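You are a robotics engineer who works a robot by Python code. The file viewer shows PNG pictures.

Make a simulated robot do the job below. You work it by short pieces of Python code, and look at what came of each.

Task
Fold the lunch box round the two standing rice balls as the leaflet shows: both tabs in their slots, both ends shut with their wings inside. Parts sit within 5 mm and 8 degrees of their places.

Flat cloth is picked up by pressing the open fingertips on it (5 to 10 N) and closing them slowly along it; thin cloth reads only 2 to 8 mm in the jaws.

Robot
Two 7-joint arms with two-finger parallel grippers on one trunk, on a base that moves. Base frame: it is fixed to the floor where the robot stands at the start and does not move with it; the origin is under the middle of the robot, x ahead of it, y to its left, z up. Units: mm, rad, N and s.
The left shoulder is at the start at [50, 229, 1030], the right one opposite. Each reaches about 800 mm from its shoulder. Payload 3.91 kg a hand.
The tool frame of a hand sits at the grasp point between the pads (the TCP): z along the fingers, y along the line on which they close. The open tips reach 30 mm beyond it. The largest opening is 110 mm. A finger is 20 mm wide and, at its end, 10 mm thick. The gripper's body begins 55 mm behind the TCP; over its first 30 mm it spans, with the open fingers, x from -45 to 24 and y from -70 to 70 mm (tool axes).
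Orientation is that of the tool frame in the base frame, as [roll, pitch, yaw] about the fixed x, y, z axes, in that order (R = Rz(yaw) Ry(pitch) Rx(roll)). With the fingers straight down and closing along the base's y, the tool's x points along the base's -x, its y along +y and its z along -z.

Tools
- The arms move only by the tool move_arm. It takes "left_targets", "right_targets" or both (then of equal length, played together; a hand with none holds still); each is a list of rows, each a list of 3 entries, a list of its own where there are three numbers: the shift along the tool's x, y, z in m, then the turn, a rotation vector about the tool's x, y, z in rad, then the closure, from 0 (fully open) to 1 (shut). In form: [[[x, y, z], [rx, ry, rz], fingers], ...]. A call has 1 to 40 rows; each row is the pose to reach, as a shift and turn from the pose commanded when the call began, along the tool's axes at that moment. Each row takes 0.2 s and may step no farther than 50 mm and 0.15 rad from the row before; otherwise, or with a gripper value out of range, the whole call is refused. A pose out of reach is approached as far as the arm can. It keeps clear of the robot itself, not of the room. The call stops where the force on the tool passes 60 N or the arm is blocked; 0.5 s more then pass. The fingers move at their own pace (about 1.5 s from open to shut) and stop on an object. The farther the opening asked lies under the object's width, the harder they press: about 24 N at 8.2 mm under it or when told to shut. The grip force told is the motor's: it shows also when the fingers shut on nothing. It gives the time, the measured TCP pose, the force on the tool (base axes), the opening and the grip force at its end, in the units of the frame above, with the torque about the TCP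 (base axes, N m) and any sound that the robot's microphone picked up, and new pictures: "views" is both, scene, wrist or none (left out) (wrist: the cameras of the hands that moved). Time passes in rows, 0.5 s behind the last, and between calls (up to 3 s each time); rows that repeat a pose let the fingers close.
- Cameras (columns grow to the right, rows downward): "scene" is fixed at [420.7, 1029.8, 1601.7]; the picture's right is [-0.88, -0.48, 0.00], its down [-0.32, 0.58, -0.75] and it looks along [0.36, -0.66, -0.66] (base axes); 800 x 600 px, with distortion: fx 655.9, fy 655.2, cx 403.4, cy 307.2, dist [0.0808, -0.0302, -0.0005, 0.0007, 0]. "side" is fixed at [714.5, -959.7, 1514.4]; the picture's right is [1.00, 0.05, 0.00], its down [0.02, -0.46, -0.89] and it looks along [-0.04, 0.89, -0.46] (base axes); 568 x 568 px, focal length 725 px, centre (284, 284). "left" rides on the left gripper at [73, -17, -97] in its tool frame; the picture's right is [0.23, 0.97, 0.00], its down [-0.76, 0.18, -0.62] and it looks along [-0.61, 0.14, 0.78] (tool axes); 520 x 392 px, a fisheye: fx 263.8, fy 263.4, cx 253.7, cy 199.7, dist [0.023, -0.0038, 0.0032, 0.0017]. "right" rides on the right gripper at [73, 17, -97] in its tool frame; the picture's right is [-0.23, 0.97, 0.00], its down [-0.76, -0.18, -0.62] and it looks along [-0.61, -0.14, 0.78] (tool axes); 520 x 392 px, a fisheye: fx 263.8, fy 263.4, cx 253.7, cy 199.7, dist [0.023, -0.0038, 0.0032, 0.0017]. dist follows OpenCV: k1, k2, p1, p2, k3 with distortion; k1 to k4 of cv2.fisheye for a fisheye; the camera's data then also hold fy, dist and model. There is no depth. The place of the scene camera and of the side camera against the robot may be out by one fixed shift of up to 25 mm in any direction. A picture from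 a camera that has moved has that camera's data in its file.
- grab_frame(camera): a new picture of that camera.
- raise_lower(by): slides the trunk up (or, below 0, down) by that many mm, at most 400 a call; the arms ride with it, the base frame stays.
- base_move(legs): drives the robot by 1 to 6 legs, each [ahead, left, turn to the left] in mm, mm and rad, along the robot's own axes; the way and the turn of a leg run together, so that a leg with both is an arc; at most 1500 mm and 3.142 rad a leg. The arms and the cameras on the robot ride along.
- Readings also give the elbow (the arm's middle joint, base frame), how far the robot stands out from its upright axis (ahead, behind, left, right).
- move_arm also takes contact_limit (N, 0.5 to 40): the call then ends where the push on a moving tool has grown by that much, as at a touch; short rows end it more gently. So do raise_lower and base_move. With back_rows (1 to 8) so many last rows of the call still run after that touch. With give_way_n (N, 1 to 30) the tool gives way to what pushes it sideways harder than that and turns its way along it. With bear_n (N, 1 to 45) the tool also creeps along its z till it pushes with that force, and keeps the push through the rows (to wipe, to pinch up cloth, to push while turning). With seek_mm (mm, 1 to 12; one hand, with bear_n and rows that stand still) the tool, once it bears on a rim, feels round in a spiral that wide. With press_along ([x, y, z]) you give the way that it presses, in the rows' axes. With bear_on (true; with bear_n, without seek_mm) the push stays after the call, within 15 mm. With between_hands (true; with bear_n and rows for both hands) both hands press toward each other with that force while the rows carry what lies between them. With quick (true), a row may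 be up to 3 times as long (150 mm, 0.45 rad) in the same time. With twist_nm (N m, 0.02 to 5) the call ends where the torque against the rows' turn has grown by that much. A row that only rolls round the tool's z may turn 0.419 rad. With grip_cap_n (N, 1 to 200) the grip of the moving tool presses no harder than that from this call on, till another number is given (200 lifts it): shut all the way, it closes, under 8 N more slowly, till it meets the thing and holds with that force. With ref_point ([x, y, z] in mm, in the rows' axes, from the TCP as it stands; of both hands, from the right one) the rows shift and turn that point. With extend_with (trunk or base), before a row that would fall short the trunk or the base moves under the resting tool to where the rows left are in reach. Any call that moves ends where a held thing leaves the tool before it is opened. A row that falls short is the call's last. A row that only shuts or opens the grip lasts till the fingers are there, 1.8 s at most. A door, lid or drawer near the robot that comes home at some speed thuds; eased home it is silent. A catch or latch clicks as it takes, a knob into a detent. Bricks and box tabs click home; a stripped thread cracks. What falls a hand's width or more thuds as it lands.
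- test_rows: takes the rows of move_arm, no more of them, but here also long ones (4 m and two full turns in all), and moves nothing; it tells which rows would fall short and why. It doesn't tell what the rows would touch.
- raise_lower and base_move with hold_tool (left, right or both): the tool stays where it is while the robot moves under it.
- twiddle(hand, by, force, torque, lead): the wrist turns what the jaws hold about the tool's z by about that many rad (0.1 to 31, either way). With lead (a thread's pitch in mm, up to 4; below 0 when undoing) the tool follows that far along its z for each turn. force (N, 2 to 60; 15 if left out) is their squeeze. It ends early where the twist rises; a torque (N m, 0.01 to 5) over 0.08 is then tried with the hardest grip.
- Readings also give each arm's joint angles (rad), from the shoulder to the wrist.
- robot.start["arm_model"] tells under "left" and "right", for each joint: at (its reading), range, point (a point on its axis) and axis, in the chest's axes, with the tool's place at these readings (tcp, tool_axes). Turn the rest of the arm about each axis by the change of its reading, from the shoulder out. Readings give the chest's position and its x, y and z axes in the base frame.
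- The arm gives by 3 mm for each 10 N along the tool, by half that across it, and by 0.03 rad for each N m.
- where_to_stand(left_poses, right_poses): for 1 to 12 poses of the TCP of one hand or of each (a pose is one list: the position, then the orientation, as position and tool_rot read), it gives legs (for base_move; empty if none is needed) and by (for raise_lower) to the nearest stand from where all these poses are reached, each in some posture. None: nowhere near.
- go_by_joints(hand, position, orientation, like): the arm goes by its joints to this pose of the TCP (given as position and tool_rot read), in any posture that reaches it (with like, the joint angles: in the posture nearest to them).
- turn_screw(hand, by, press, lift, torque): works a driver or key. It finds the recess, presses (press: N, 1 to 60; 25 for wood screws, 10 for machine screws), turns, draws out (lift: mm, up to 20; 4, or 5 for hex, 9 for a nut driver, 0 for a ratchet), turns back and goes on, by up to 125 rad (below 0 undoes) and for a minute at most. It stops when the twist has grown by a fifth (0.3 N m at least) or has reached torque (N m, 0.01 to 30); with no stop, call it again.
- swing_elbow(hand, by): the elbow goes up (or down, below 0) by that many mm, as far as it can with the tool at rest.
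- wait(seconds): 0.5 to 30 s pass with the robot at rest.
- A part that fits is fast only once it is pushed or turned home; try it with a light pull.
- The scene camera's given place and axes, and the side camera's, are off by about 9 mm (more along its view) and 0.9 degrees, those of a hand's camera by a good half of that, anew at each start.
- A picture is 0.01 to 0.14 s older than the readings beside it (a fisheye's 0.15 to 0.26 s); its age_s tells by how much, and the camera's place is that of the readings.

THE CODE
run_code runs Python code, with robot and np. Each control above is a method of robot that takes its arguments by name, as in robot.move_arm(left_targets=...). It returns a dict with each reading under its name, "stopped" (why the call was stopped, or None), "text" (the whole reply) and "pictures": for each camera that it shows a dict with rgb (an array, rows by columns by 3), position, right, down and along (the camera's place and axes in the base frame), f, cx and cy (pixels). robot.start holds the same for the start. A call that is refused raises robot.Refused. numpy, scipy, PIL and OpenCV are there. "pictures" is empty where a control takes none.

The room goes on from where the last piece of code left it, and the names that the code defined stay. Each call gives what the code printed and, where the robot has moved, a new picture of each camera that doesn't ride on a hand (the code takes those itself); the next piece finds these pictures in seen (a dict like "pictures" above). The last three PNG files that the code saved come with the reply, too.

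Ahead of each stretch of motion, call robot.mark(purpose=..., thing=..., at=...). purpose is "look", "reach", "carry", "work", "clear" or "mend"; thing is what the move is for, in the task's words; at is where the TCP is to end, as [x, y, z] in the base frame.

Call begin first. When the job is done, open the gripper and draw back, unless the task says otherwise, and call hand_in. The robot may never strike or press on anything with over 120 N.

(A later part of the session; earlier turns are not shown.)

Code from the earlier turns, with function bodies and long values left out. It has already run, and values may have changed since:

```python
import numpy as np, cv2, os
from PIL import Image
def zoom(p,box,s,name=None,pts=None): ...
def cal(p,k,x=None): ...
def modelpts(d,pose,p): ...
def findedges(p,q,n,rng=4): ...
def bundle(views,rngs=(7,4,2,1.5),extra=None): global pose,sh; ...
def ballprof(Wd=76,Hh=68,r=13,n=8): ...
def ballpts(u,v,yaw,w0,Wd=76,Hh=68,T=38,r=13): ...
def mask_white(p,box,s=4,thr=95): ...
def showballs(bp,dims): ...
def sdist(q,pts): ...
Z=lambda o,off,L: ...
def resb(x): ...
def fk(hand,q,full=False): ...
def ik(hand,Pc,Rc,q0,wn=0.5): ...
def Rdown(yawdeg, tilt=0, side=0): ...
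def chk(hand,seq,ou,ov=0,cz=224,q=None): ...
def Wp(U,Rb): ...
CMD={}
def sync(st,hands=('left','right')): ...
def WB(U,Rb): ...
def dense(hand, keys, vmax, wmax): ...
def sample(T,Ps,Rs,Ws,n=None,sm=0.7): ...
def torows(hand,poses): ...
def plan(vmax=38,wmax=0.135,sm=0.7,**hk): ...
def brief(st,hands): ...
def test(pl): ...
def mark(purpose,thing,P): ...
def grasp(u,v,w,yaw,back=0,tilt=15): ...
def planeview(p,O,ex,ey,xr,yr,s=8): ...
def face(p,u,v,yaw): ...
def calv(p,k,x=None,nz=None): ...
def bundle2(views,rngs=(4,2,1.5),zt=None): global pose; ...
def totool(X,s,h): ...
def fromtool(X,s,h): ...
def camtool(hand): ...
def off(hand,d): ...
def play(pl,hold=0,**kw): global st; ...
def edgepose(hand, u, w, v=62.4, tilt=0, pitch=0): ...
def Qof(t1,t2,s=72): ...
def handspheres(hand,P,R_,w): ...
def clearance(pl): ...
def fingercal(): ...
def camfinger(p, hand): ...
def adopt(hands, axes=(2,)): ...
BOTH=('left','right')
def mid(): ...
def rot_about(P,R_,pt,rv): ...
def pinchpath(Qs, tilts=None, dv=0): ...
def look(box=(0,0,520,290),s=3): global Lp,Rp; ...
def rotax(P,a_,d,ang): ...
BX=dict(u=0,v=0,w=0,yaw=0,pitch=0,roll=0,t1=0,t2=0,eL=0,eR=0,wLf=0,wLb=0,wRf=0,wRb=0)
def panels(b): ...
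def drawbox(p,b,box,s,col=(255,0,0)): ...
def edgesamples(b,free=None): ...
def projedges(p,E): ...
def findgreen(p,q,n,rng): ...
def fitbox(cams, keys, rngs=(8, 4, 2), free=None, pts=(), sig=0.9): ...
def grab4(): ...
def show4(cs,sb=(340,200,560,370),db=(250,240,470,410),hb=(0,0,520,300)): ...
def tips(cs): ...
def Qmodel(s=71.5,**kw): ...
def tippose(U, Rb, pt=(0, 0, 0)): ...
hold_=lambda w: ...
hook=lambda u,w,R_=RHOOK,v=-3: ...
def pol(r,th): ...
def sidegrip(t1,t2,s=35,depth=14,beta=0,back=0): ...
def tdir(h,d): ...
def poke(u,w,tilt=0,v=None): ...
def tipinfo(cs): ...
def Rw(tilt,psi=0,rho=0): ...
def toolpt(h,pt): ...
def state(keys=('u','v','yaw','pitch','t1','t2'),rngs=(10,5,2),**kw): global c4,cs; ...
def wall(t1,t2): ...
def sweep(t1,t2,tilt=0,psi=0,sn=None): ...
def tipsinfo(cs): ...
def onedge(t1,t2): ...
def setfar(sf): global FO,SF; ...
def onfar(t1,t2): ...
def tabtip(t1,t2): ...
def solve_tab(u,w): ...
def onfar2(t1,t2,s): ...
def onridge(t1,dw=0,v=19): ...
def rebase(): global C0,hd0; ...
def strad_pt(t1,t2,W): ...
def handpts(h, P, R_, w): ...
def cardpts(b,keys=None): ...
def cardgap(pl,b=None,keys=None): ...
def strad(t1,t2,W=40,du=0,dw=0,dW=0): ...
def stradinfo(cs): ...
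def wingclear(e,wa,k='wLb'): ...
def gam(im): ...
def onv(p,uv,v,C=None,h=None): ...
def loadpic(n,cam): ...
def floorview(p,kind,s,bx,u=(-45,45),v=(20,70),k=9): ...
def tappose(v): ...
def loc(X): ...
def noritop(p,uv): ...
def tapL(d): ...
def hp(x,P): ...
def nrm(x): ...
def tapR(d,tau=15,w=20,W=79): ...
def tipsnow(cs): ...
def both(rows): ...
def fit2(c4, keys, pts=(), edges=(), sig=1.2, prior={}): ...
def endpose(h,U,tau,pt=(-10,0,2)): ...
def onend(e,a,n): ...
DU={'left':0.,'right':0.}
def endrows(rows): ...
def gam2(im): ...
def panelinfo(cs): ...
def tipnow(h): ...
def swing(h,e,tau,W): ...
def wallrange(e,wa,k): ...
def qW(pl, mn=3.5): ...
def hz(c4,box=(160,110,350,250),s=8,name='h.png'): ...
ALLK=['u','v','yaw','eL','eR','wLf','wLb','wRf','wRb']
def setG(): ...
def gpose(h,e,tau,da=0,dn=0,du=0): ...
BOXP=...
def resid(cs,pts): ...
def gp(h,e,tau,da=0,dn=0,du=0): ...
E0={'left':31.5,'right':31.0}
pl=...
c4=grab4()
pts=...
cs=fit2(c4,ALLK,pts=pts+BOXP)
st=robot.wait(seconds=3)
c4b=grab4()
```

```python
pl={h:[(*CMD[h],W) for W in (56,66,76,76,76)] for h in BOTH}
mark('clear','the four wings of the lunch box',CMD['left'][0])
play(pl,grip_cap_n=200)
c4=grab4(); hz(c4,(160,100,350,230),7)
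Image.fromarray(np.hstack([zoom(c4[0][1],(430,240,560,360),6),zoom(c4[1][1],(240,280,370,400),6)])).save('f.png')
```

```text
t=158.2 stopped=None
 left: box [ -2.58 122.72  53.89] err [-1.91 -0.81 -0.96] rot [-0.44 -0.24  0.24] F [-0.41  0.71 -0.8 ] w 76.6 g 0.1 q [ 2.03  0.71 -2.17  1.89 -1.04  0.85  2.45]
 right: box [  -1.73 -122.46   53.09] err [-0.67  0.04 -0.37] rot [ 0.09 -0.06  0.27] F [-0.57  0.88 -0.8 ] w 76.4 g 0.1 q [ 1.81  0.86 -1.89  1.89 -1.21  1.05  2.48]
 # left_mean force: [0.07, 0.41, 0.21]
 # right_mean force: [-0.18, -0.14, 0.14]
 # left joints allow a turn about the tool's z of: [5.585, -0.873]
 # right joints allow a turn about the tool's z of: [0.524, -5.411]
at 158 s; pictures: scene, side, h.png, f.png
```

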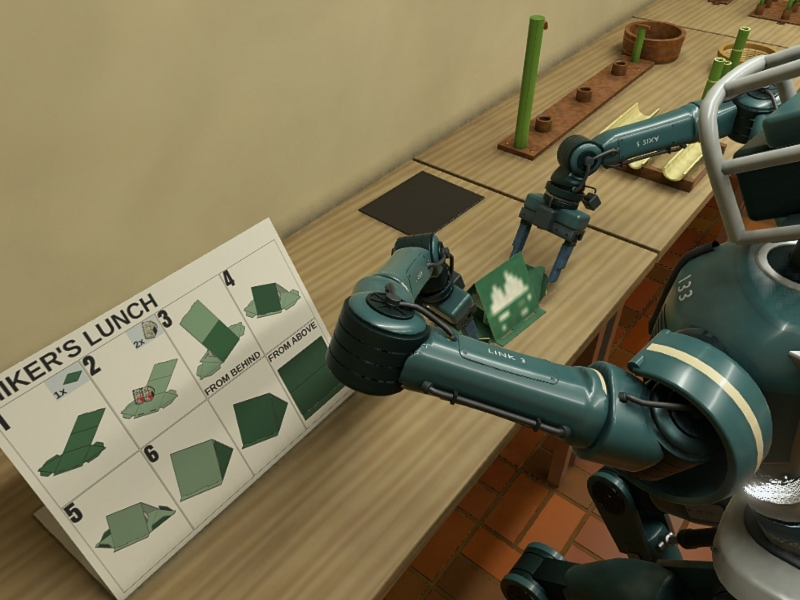

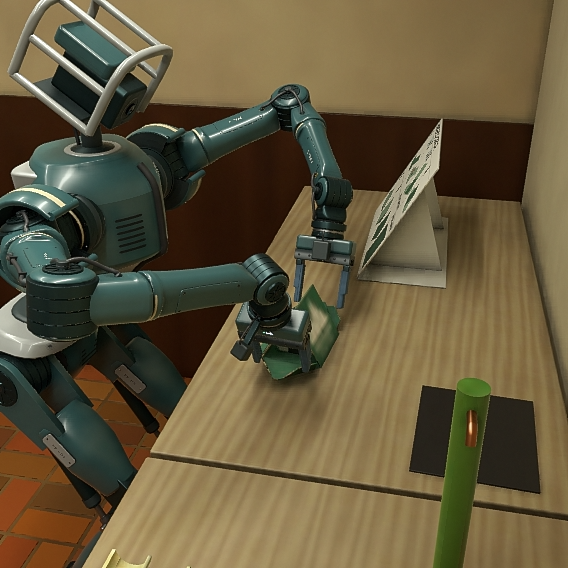

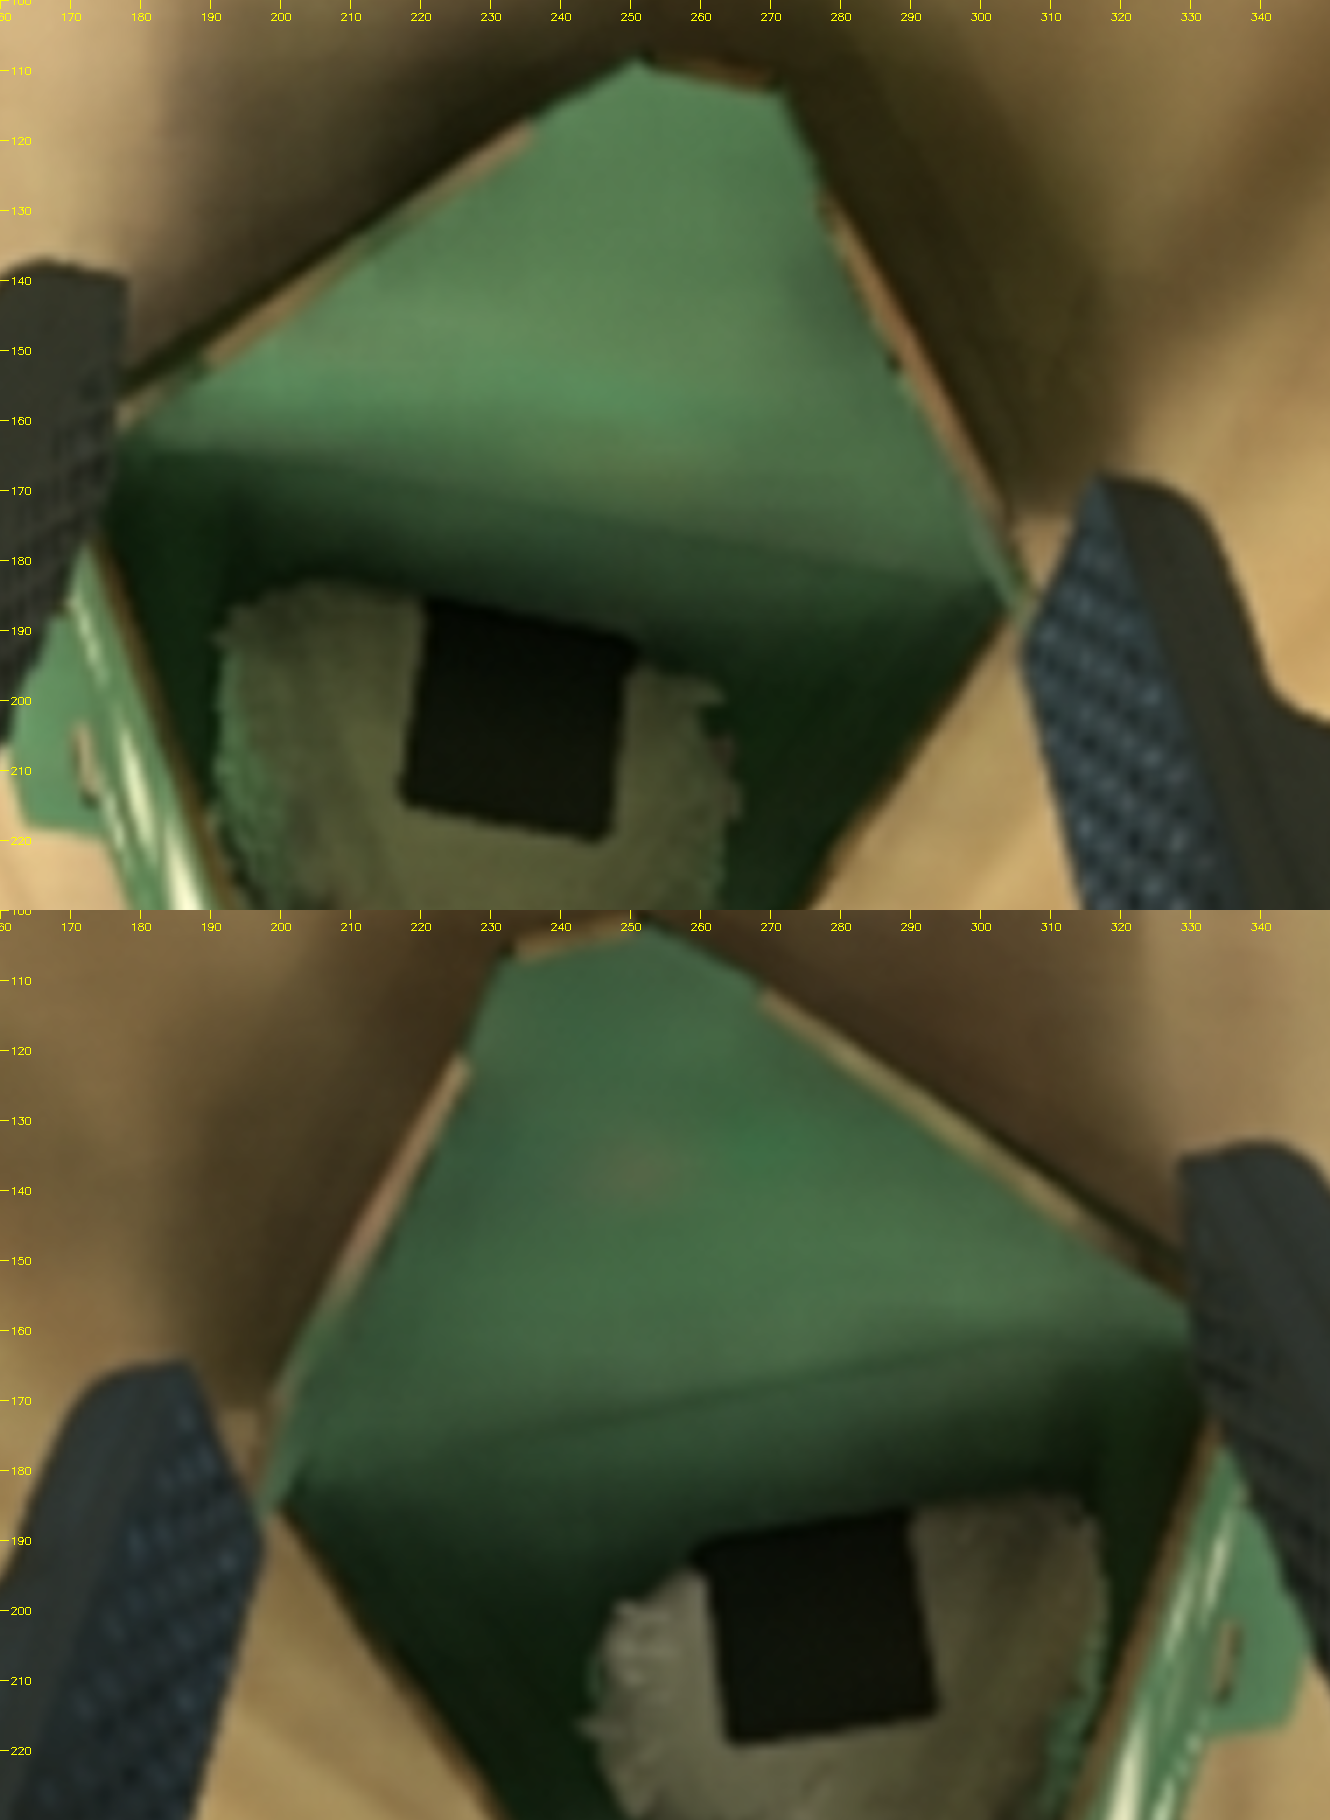

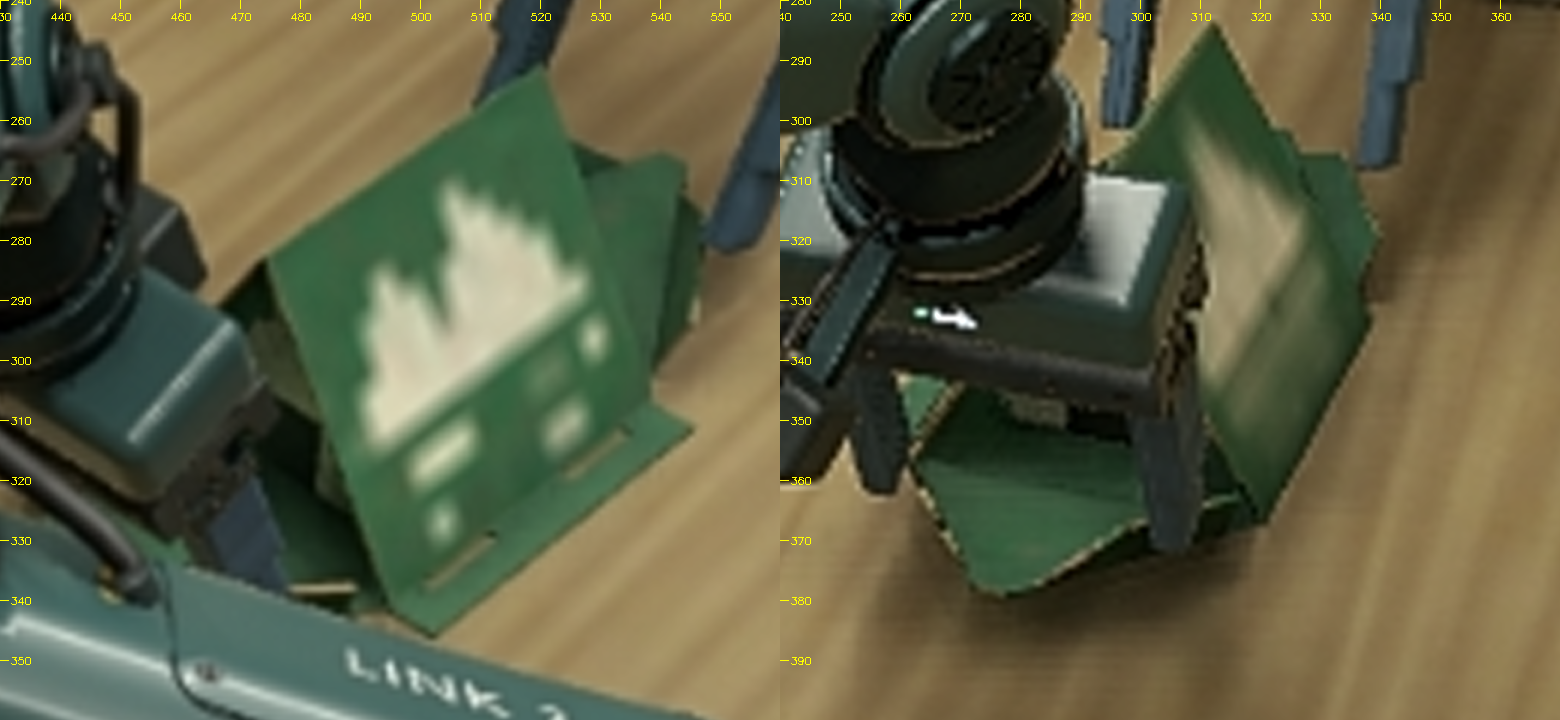

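```python
st=robot.wait(seconds=2); print([l for l in st['text'].split('\n') if 'mean' in l], st['time_s'])
BX.update(eL=12,eR=12,wLf=60,wLb=60,wRf=60,wRb=60)
pts=[(2,'endL',3,(250.8,107.8)),(2,'endL',4,(272.3,112.3)),(2,'wLf',3,(235.5,118.5)),(2,'wLf',2,(189.5,151.5)),(2,'wLb',3,(277.8,127.5)),(2,'wLb',2,(302.5,173)),
(3,'endR',4,(231.5,106.3)),(3,'endR',3,(253,101.5)),(3,'wRb',3,(226,121.3)),(3,'wRf',3,(268.8,112)),(3,'wRf',2,(314.3,144.3)),
(1,'endR',3,(272.5,378.3)),(1,'endR',4,(279,379.3)),(0,'endR',4,(540.5,265.3)),(0,'endR',3,(544.3,268)),(0,'wLf',1,(489.3,338.3)),(1,'wRb',1,(316.5,362.8)),(1,'wLb',2,(334,305.5)),(1,'wLb',1,(340,319)),(0,'wRf',2,(547,275.5)),(0,'wRf',1,(546,293)),(1,'wRb',2,(297.5,368))]
cs=fit2(c4,ALLK,pts=pts+BOXP)
panelinfo(cs); resid(cs,pts+BOXP)
```

```text
['left_mean force: [0.05, -0.1, -0.18]', 'right_mean force: [0.14, 0.19, -0.12]'] 160.2
rms 0.41 {'u': (-0.8, 0.3), 'v': (-0.2, 0.5), 'yaw': (0.2, 0.1), 'eL': (10.9, 0.8), 'eR': (11.5, 0.5), 'wLf': (57.1, 1.0), 'wLb': (58.6, 1.1), 'wRf': (57.9, 1.9), 'wRb': (59.9, 3.0)} [-0.34  0.46  1.37 -0.11  1.26 -0.65]
left cam [ -0.12 101.68  31.3 ] a 44.3 n 22.6
left read [ -1.16 101.45  32.64] a 44.4 n 24.0
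left cmd [  0.56 102.35  33.51] a 45.4 n 24.6
right cam [   0.27 -101.66   33.65] a 45.0 n 24.4
right read [  -1.28 -100.94   31.77] a 43.9 n 22.7
right cmd [  -0.71 -101.     32.12] a 44.1 n 23.1
[(2, 'endL', 3, [0.1, 0.3]), (2, 'endL', 4, [-0.6, 0.3]), (2, 'wLf', 3, [0.3, -0.5]), (2, 'wLf', 2, [0.2, -0.1]), (2, 'wLb', 3, [-0.2, -0.7]), (2, 'wLb', 2, [0.1, 0.6]), (3, 'endR', 4, [0.1, 0.2]), (3, 'endR', 3, [-0.5, 0.1]), (3, 'wRb', 3, [0.3, -0.3]), (3, 'wRf', 3, [-0.6, -0.5]), (3, 'wRf', 2, [0.7, 0.8]), (1, 'endR', 3, [-0.1, 0.4]), (1, 'endR', 4, [-0.8, 0.5]), (0, 'endR', 4, [-0.6, -0.1]), (0, 'endR', 3, [0.1, -0.5]), (0, 'wLf', 1, [-0.3, 0.2]), (1, 'wRb', 1, [0.4, -0.4]), (1, 'wLb', 2, [0.2, 0.1]), (1, 'wLb', 1, [0.1, 0.7]), (0, 'wRf', 2, [1.1, 0.2]), (0, 'wRf', 1, [-0.7, 1.0]), (1, 'wRb', 2, [0.7, -0.2]), (0, 'base', 0, [0.3, 0.7]), (0, 'base', 3, [0.4, -0.2]), (0, 'back', 1, [-0.2, 0.8]), (0, 'back', 2, [0.2, 0.2]), (1, 'back', 1, [-0.3, -0.5]), (1, 'base', 1, [0.3, -0.1]), (1, 'base', 2, [0.1, 0.7])]
at 160 s; pictures: scene, side
```

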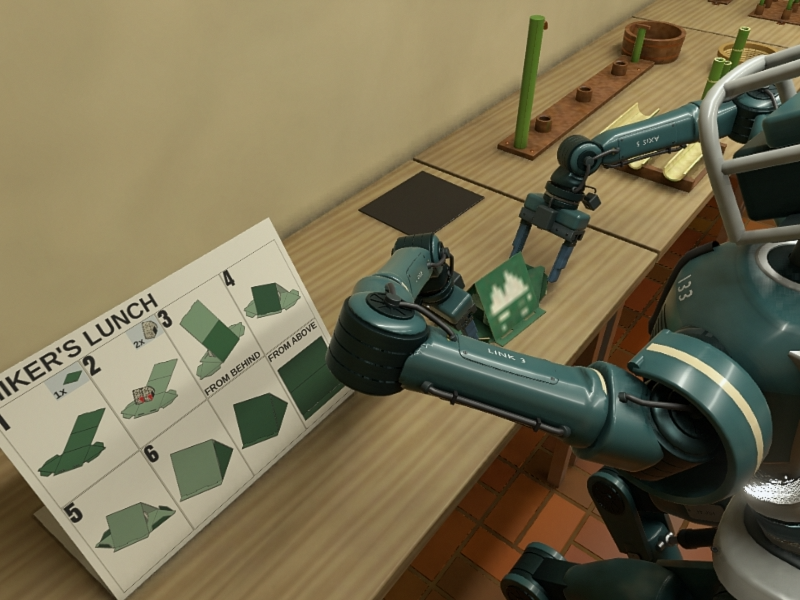

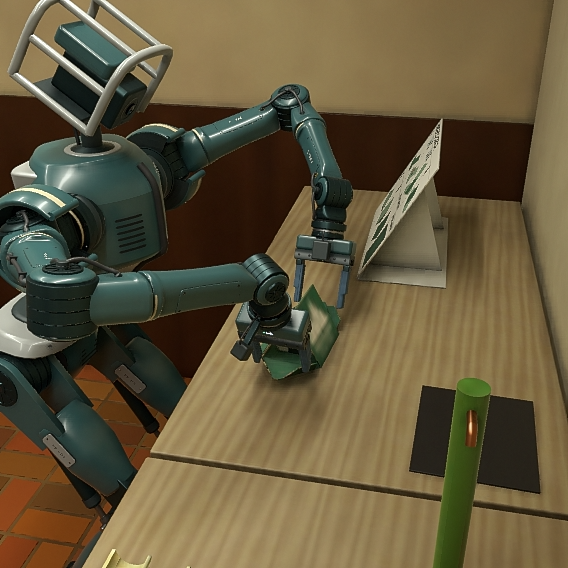

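```python
rebase()
DU.update(left=0.0,right=0.0)
e0=11.2
k=endrows([(e0,57,20,24,83),(e0,52,3.8,24,83)])
pl=qW(plan(14,**k))
cl=endrows([(e0,52,3.8,24,72),(e0+0.3,52,3.8,24,63),(e0+0.6,52,3.8,24,54.5)])
pl={h:pl[h]+cl[h] for h in BOTH}
print([round(float(x[2]),1) for x in pl['left']]); cardgap(pl)
mark('reach','both ends of the lunch box, by their wings',pl['left'][-1][0])
play(pl)
if not st['stopped']:
    k=endrows([(e,52,4.5,24-12*(e-e0)/(52-e0)*0.7,54.5) for e in np.linspace(15,52,8)])
    pl=plan(6,**k); clearance(pl)
    mark('work','both ends of the lunch box',pl['left'][-1][0])
    play(pl,hold=1)
c4=grab4(); hz(c4,(160,100,350,250),6.5)
Image.fromarray(np.hstack([zoom(c4[0][1],(430,240,560,360),6),zoom(c4[1][1],(240,280,370,400),6)])).save('f.png')
```

```text
C0 [694.13 172.44 802.41] hd -15.858677054775463
[76.0, 83.0, 83.0, 83.0, 83.0, 72.0, 63.0, 54.5]
left card gap [4. 5. 6. 9. 9. 5. 2. 1.]
right card gap [ 3.  4.  6.  9. 10.  6.  3.  0.]
t=163.0 stopped=None
 left: box [ -1.74 132.63  34.89] err [-1.74 -1.23 -1.56] rot [-0.41 -0.12  0.05] F [ 0.34 -0.84  0.2 ] w 54.6 g 0.3 q [ 2.    0.73 -2.2   1.9  -1.07  0.82  2.44]
 right: box [  -0.6  -133.39   37.19] err [-0.6   0.48  0.74] rot [-0.02 -0.06  0.02] F [-1.36  0.03  0.1 ] w 54.4 g 0.0 q [ 1.78  0.88 -1.9   1.89 -1.23  1.03  2.44]
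 # left joints allow a turn about the tool's z of: [5.585, -0.873]
 # right joints allow a turn about the tool's z of: [0.873, -5.411]
hand-hand 157.0 9 leaflet 87.0 0 table 74.0 q {'left': array([ 2.1 ,  0.58, -2.19,  1.86, -1.05,  0.95,  2.57]), 'right': array([ 1.89,  0.73, -1.9 ,  1.86, -1.24,  1.16,  2.59])}
t=165.3 stopped=None
 left: box [ -0.9  107.71  67.49] err [-0.9  -0.86 -1.22] rot [-0.41 -0.1  -0.11] F [-0.81  0.29 -0.4 ] w 54.5 g 0.7 q [ 2.1   0.57 -2.18  1.86 -1.06  0.94  2.58]
 right: box [  -0.59 -107.81   67.19] err [-0.59  0.76 -1.52] rot [-0.15 -0.39  0.19] F [ 1.47 -1.14  1.5 ] w 54.4 g 0.7 q [ 1.88  0.74 -1.9   1.87 -1.24  1.16  2.6 ]
 # left joints allow a turn about the tool's z of: [5.585, -0.698]
 # right joints allow a turn about the tool's z of: [0.698, -5.585]
at 165 s; pictures: scene, side, h.png, f.png
```

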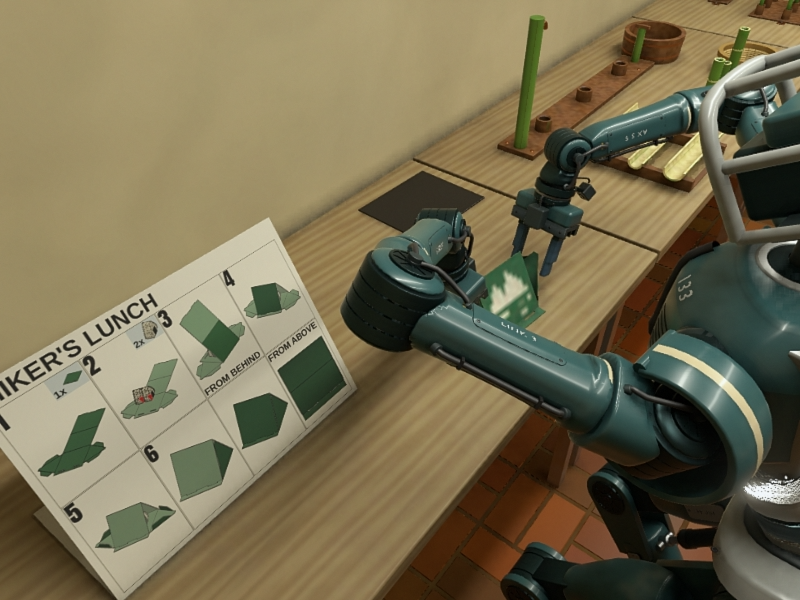

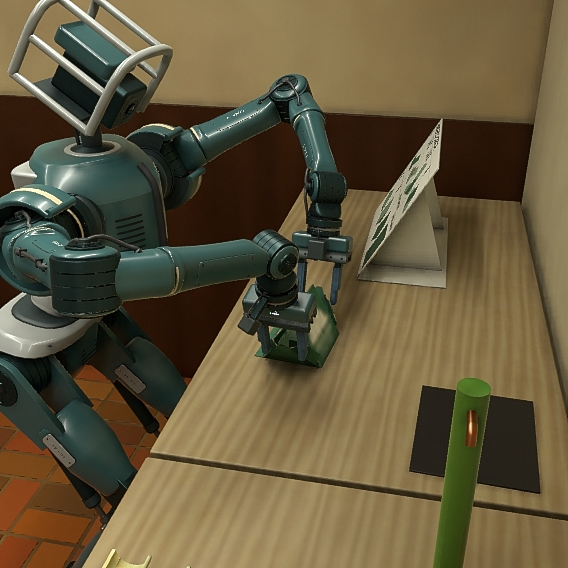

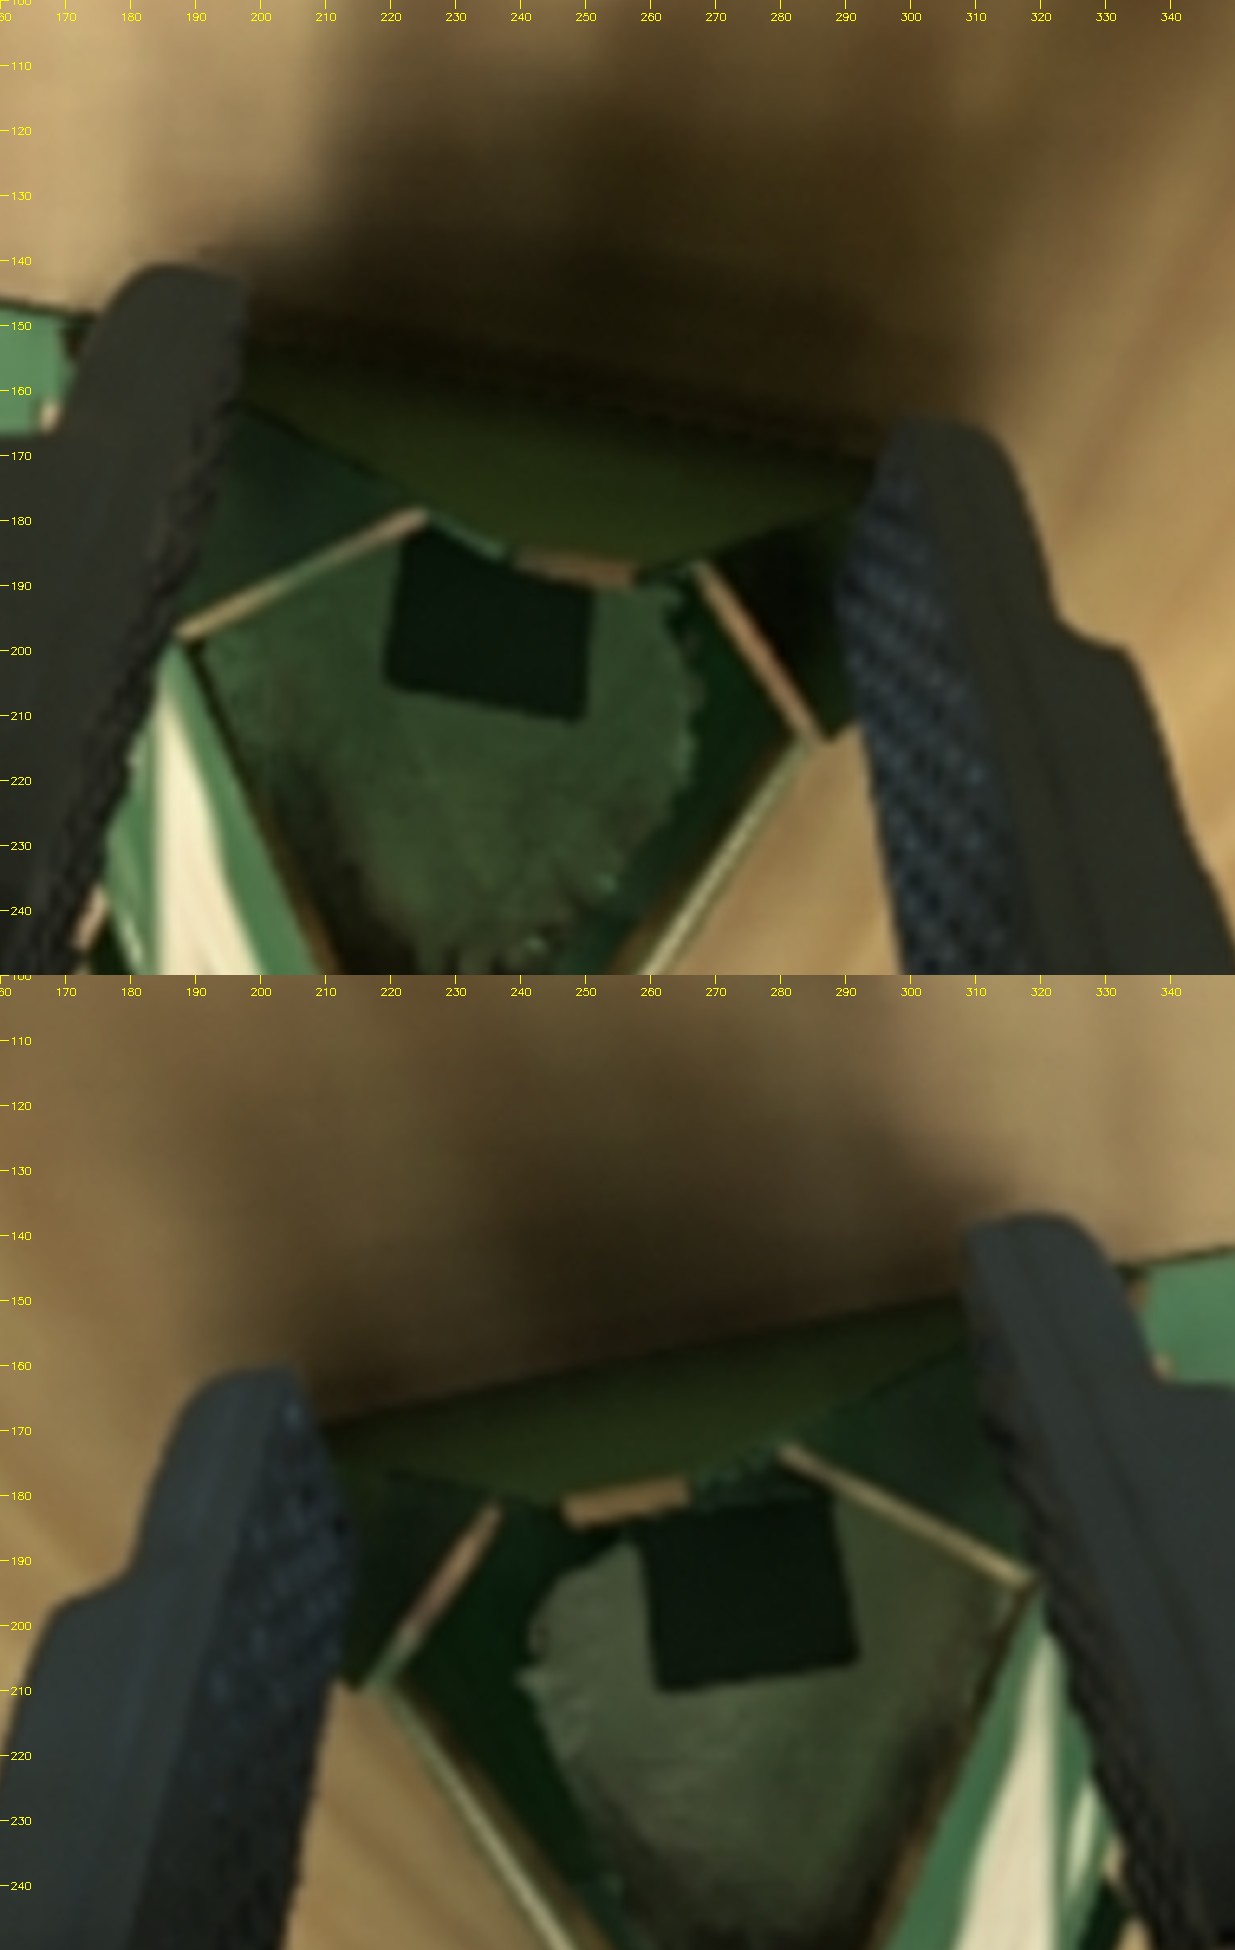

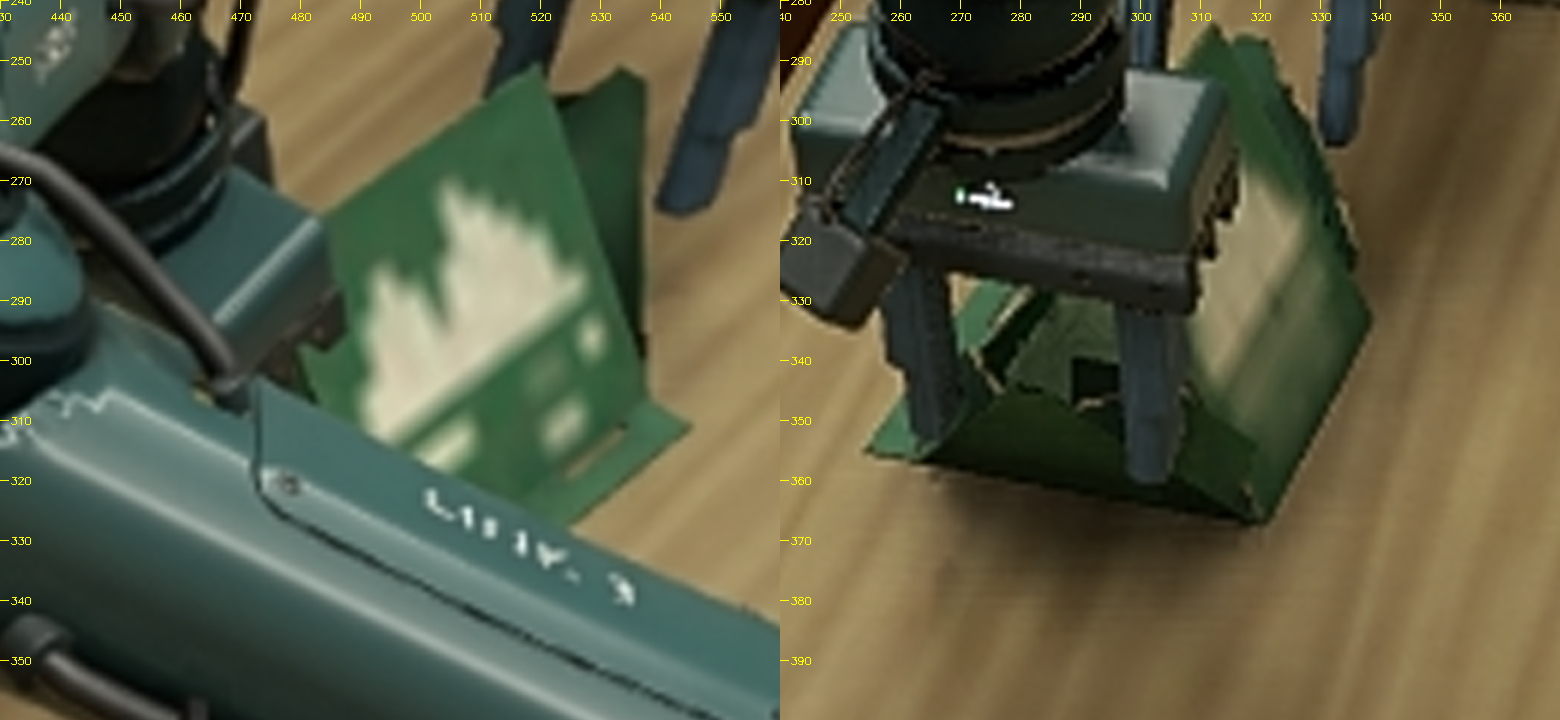

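```python
BX.update(eL=50,eR=50,wLf=70,wLb=70,wRf=70,wRb=70)
pts=[(2,'endL',3,(238,186)),(2,'endL',4,(259,189)),(2,'wLf',3,(225.7,179.3)),(2,'wLf',2,(187.5,197.7)),(2,'wLb',3,(267.3,187.2)),(2,'wLb',2,(285,213.5)),
(3,'endR',4,(245.5,183.3)),(3,'endR',3,(267.3,179.3)),(3,'wRb',3,(236.3,182.5)),(3,'wRb',2,(217,209.3)),(3,'wRf',3,(280,172.7)),(3,'wRf',2,(318.5,193)),
(1,'endL',3,(315.5,286)),(1,'endL',4,(321.5,286.7)),(0,'endR',4,(533.3,251)),(0,'endR',3,(537.3,253.8)),(1,'wRb',1,(320,354.5)),(1,'wRf',2,(272.8,339.8)),(1,'wRf',3,(277,345)),(1,'wRb',3,(289.5,347.5))]
BP2=[p for p in BOXP if not (p[0]==0 and p[2] in(0,1))]+[(1,'base',3,(254,355.5))]
cs=fit2(c4,ALLK,pts=pts+BP2)
panelinfo(cs); resid(cs,pts+BP2)
for wa in (45,50,55,60,65,70,75):
    print(wa,[ (e,float(wallrange(e,wa,'wLb')[0])) for e in (55,60,65,70,75,80)])
```

```text
rms 0.54 {'u': (0.4, 0.4), 'v': (0.2, 0.6), 'yaw': (0.3, 0.2), 'eL': (51.5, 0.7), 'eR': (52.1, 0.6), 'wLf': (63.7, 2.0), 'wLb': (69.4, 1.5), 'wRf': (67.2, 2.0), 'wRb': (65.0, 1.3)} [-0.94 -0.26 -2.93 -1.14  0.73 -0.42]
left cam [-0.58 92.83 45.38] a 53.9 n 3.9
left read [-0.57 89.77 43.31] a 50.4 n 5.0
left cmd [ 0.1  90.67 44.5 ] a 51.8 n 5.1
right cam [  0.24 -89.6   45.37] a 51.9 n 6.0
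right read [ -1.5  -90.13  43.1 ] a 50.5 n 4.1
right cmd [ -0.87 -91.07  44.5 ] a 52.1 n 4.3
[(2, 'endL', 3, [-0.4, -0.0]), (2, 'endL', 4, [0.1, 0.9]), (2, 'wLf', 3, [-0.5, -0.4]), (2, 'wLf', 2, [0.2, -0.3]), (2, 'wLb', 3, [0.6, -0.5]), (2, 'wLb', 2, [0.0, 1.4]), (3, 'endR', 4, [-0.2, 0.7]), (3, 'endR', 3, [0.3, 0.4]), (3, 'wRb', 3, [-0.0, -1.5]), (3, 'wRb', 2, [-0.2, 1.1]), (3, 'wRf', 3, [0.5, -0.3]), (3, 'wRf', 2, [-0.6, -0.7]), (1, 'endL', 3, [1.0, -0.3]), (1, 'endL', 4, [0.0, -0.2]), (0, 'endR', 4, [-0.2, -0.2]), (0, 'endR', 3, [0.4, -0.7]), (1, 'wRb', 1, [-0.4, -0.6]), (1, 'wRf', 2, [-1.3, -1.9]), (1, 'wRf', 3, [-0.1, 0.8]), (1, 'wRb', 3, [-0.2, 0.5]), (0, 'base', 3, [0.1, -0.5]), (0, 'back', 2, [-0.2, 0.1]), (1, 'back', 1, [-0.3, -0.5]), (1, 'base', 1, [0.4, -0.2]), (1, 'base', 2, [0.6, 0.7]), (1, 'base', 3, [-0.0, -0.0])]
45 [(55, 99.0), (60, 10.8), (65, 6.4), (70, 3.4), (75, 1.3), (80, -0.2)]
50 [(55, 12.5), (60, 7.7), (65, 4.6), (70, 2.4), (75, 0.7), (80, -0.5)]
55 [(55, 9.1), (60, 5.6), (65, 3.2), (70, 1.6), (75, 0.2), (80, -0.8)]
60 [(55, 6.5), (60, 4.0), (65, 2.2), (70, 0.8), (75, -0.2), (80, -1.0)]
65 [(55, 4.6), (60, 2.8), (65, 1.3), (70, 0.3), (75, -0.5), (80, -1.2)]
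70 [(55, 3.2), (60, 1.7), (65, 0.7), (70, -0.3), (75, -0.9), (80, -1.4)]
75 [(55, 2.0), (60, 0.9), (65, -0.0), (70, -0.7), (75, -1.2), (80, -1.6)]
at 165 s; pictures: none, as the robot has not moved
```

```python
k=endrows([(e,52+ (e-52)/12*0.6,4.8,15.6-2.6*(e-52)/12,54.5) for e in (56,60,64.5)])
pl=plan(5,**k); clearance(pl)
mark('work','both ends of the lunch box',pl['left'][-1][0])
play(pl,hold=1,contact_limit=4)
c4=grab4(); hz(c4,(160,120,350,260),6.5)
Image.fromarray(np.hstack([zoom(c4[0][1],(430,240,560,360),6),zoom(c4[1][1],(240,270,370,390),6)])).save('f.png')
```

```text
hand-hand 126.0 5 leaflet 127.0 0 table 109.0 q {'left': array([ 2.12,  0.52, -2.17,  1.83, -1.04,  0.98,  2.61]), 'right': array([ 1.9 ,  0.68, -1.9 ,  1.85, -1.24,  1.19,  2.64])}
t=166.9 stopped=None
 left: box [-2.12 95.93 74.89] err [-2.12 -1.24 -0.44] rot [-0.47  0.   -0.17] F [-0.69  0.95 -0.4 ] w 54.6 g 1.0 q [ 2.12  0.51 -2.17  1.84 -1.05  0.97  2.63]
 right: box [ -1.29 -98.03  75.09] err [-1.29 -0.86 -0.24] rot [-0.   -0.29  0.13] F [-0.52 -0.36 -1.  ] w 55.0 g 0.8 q [ 1.9   0.68 -1.9   1.85 -1.24  1.19  2.64]
 # left joints allow a turn about the tool's z of: [5.76, -0.698]
 # right joints allow a turn about the tool's z of: [0.349, -5.585]
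at 167 s; pictures: scene, side, h.png, f.png
```

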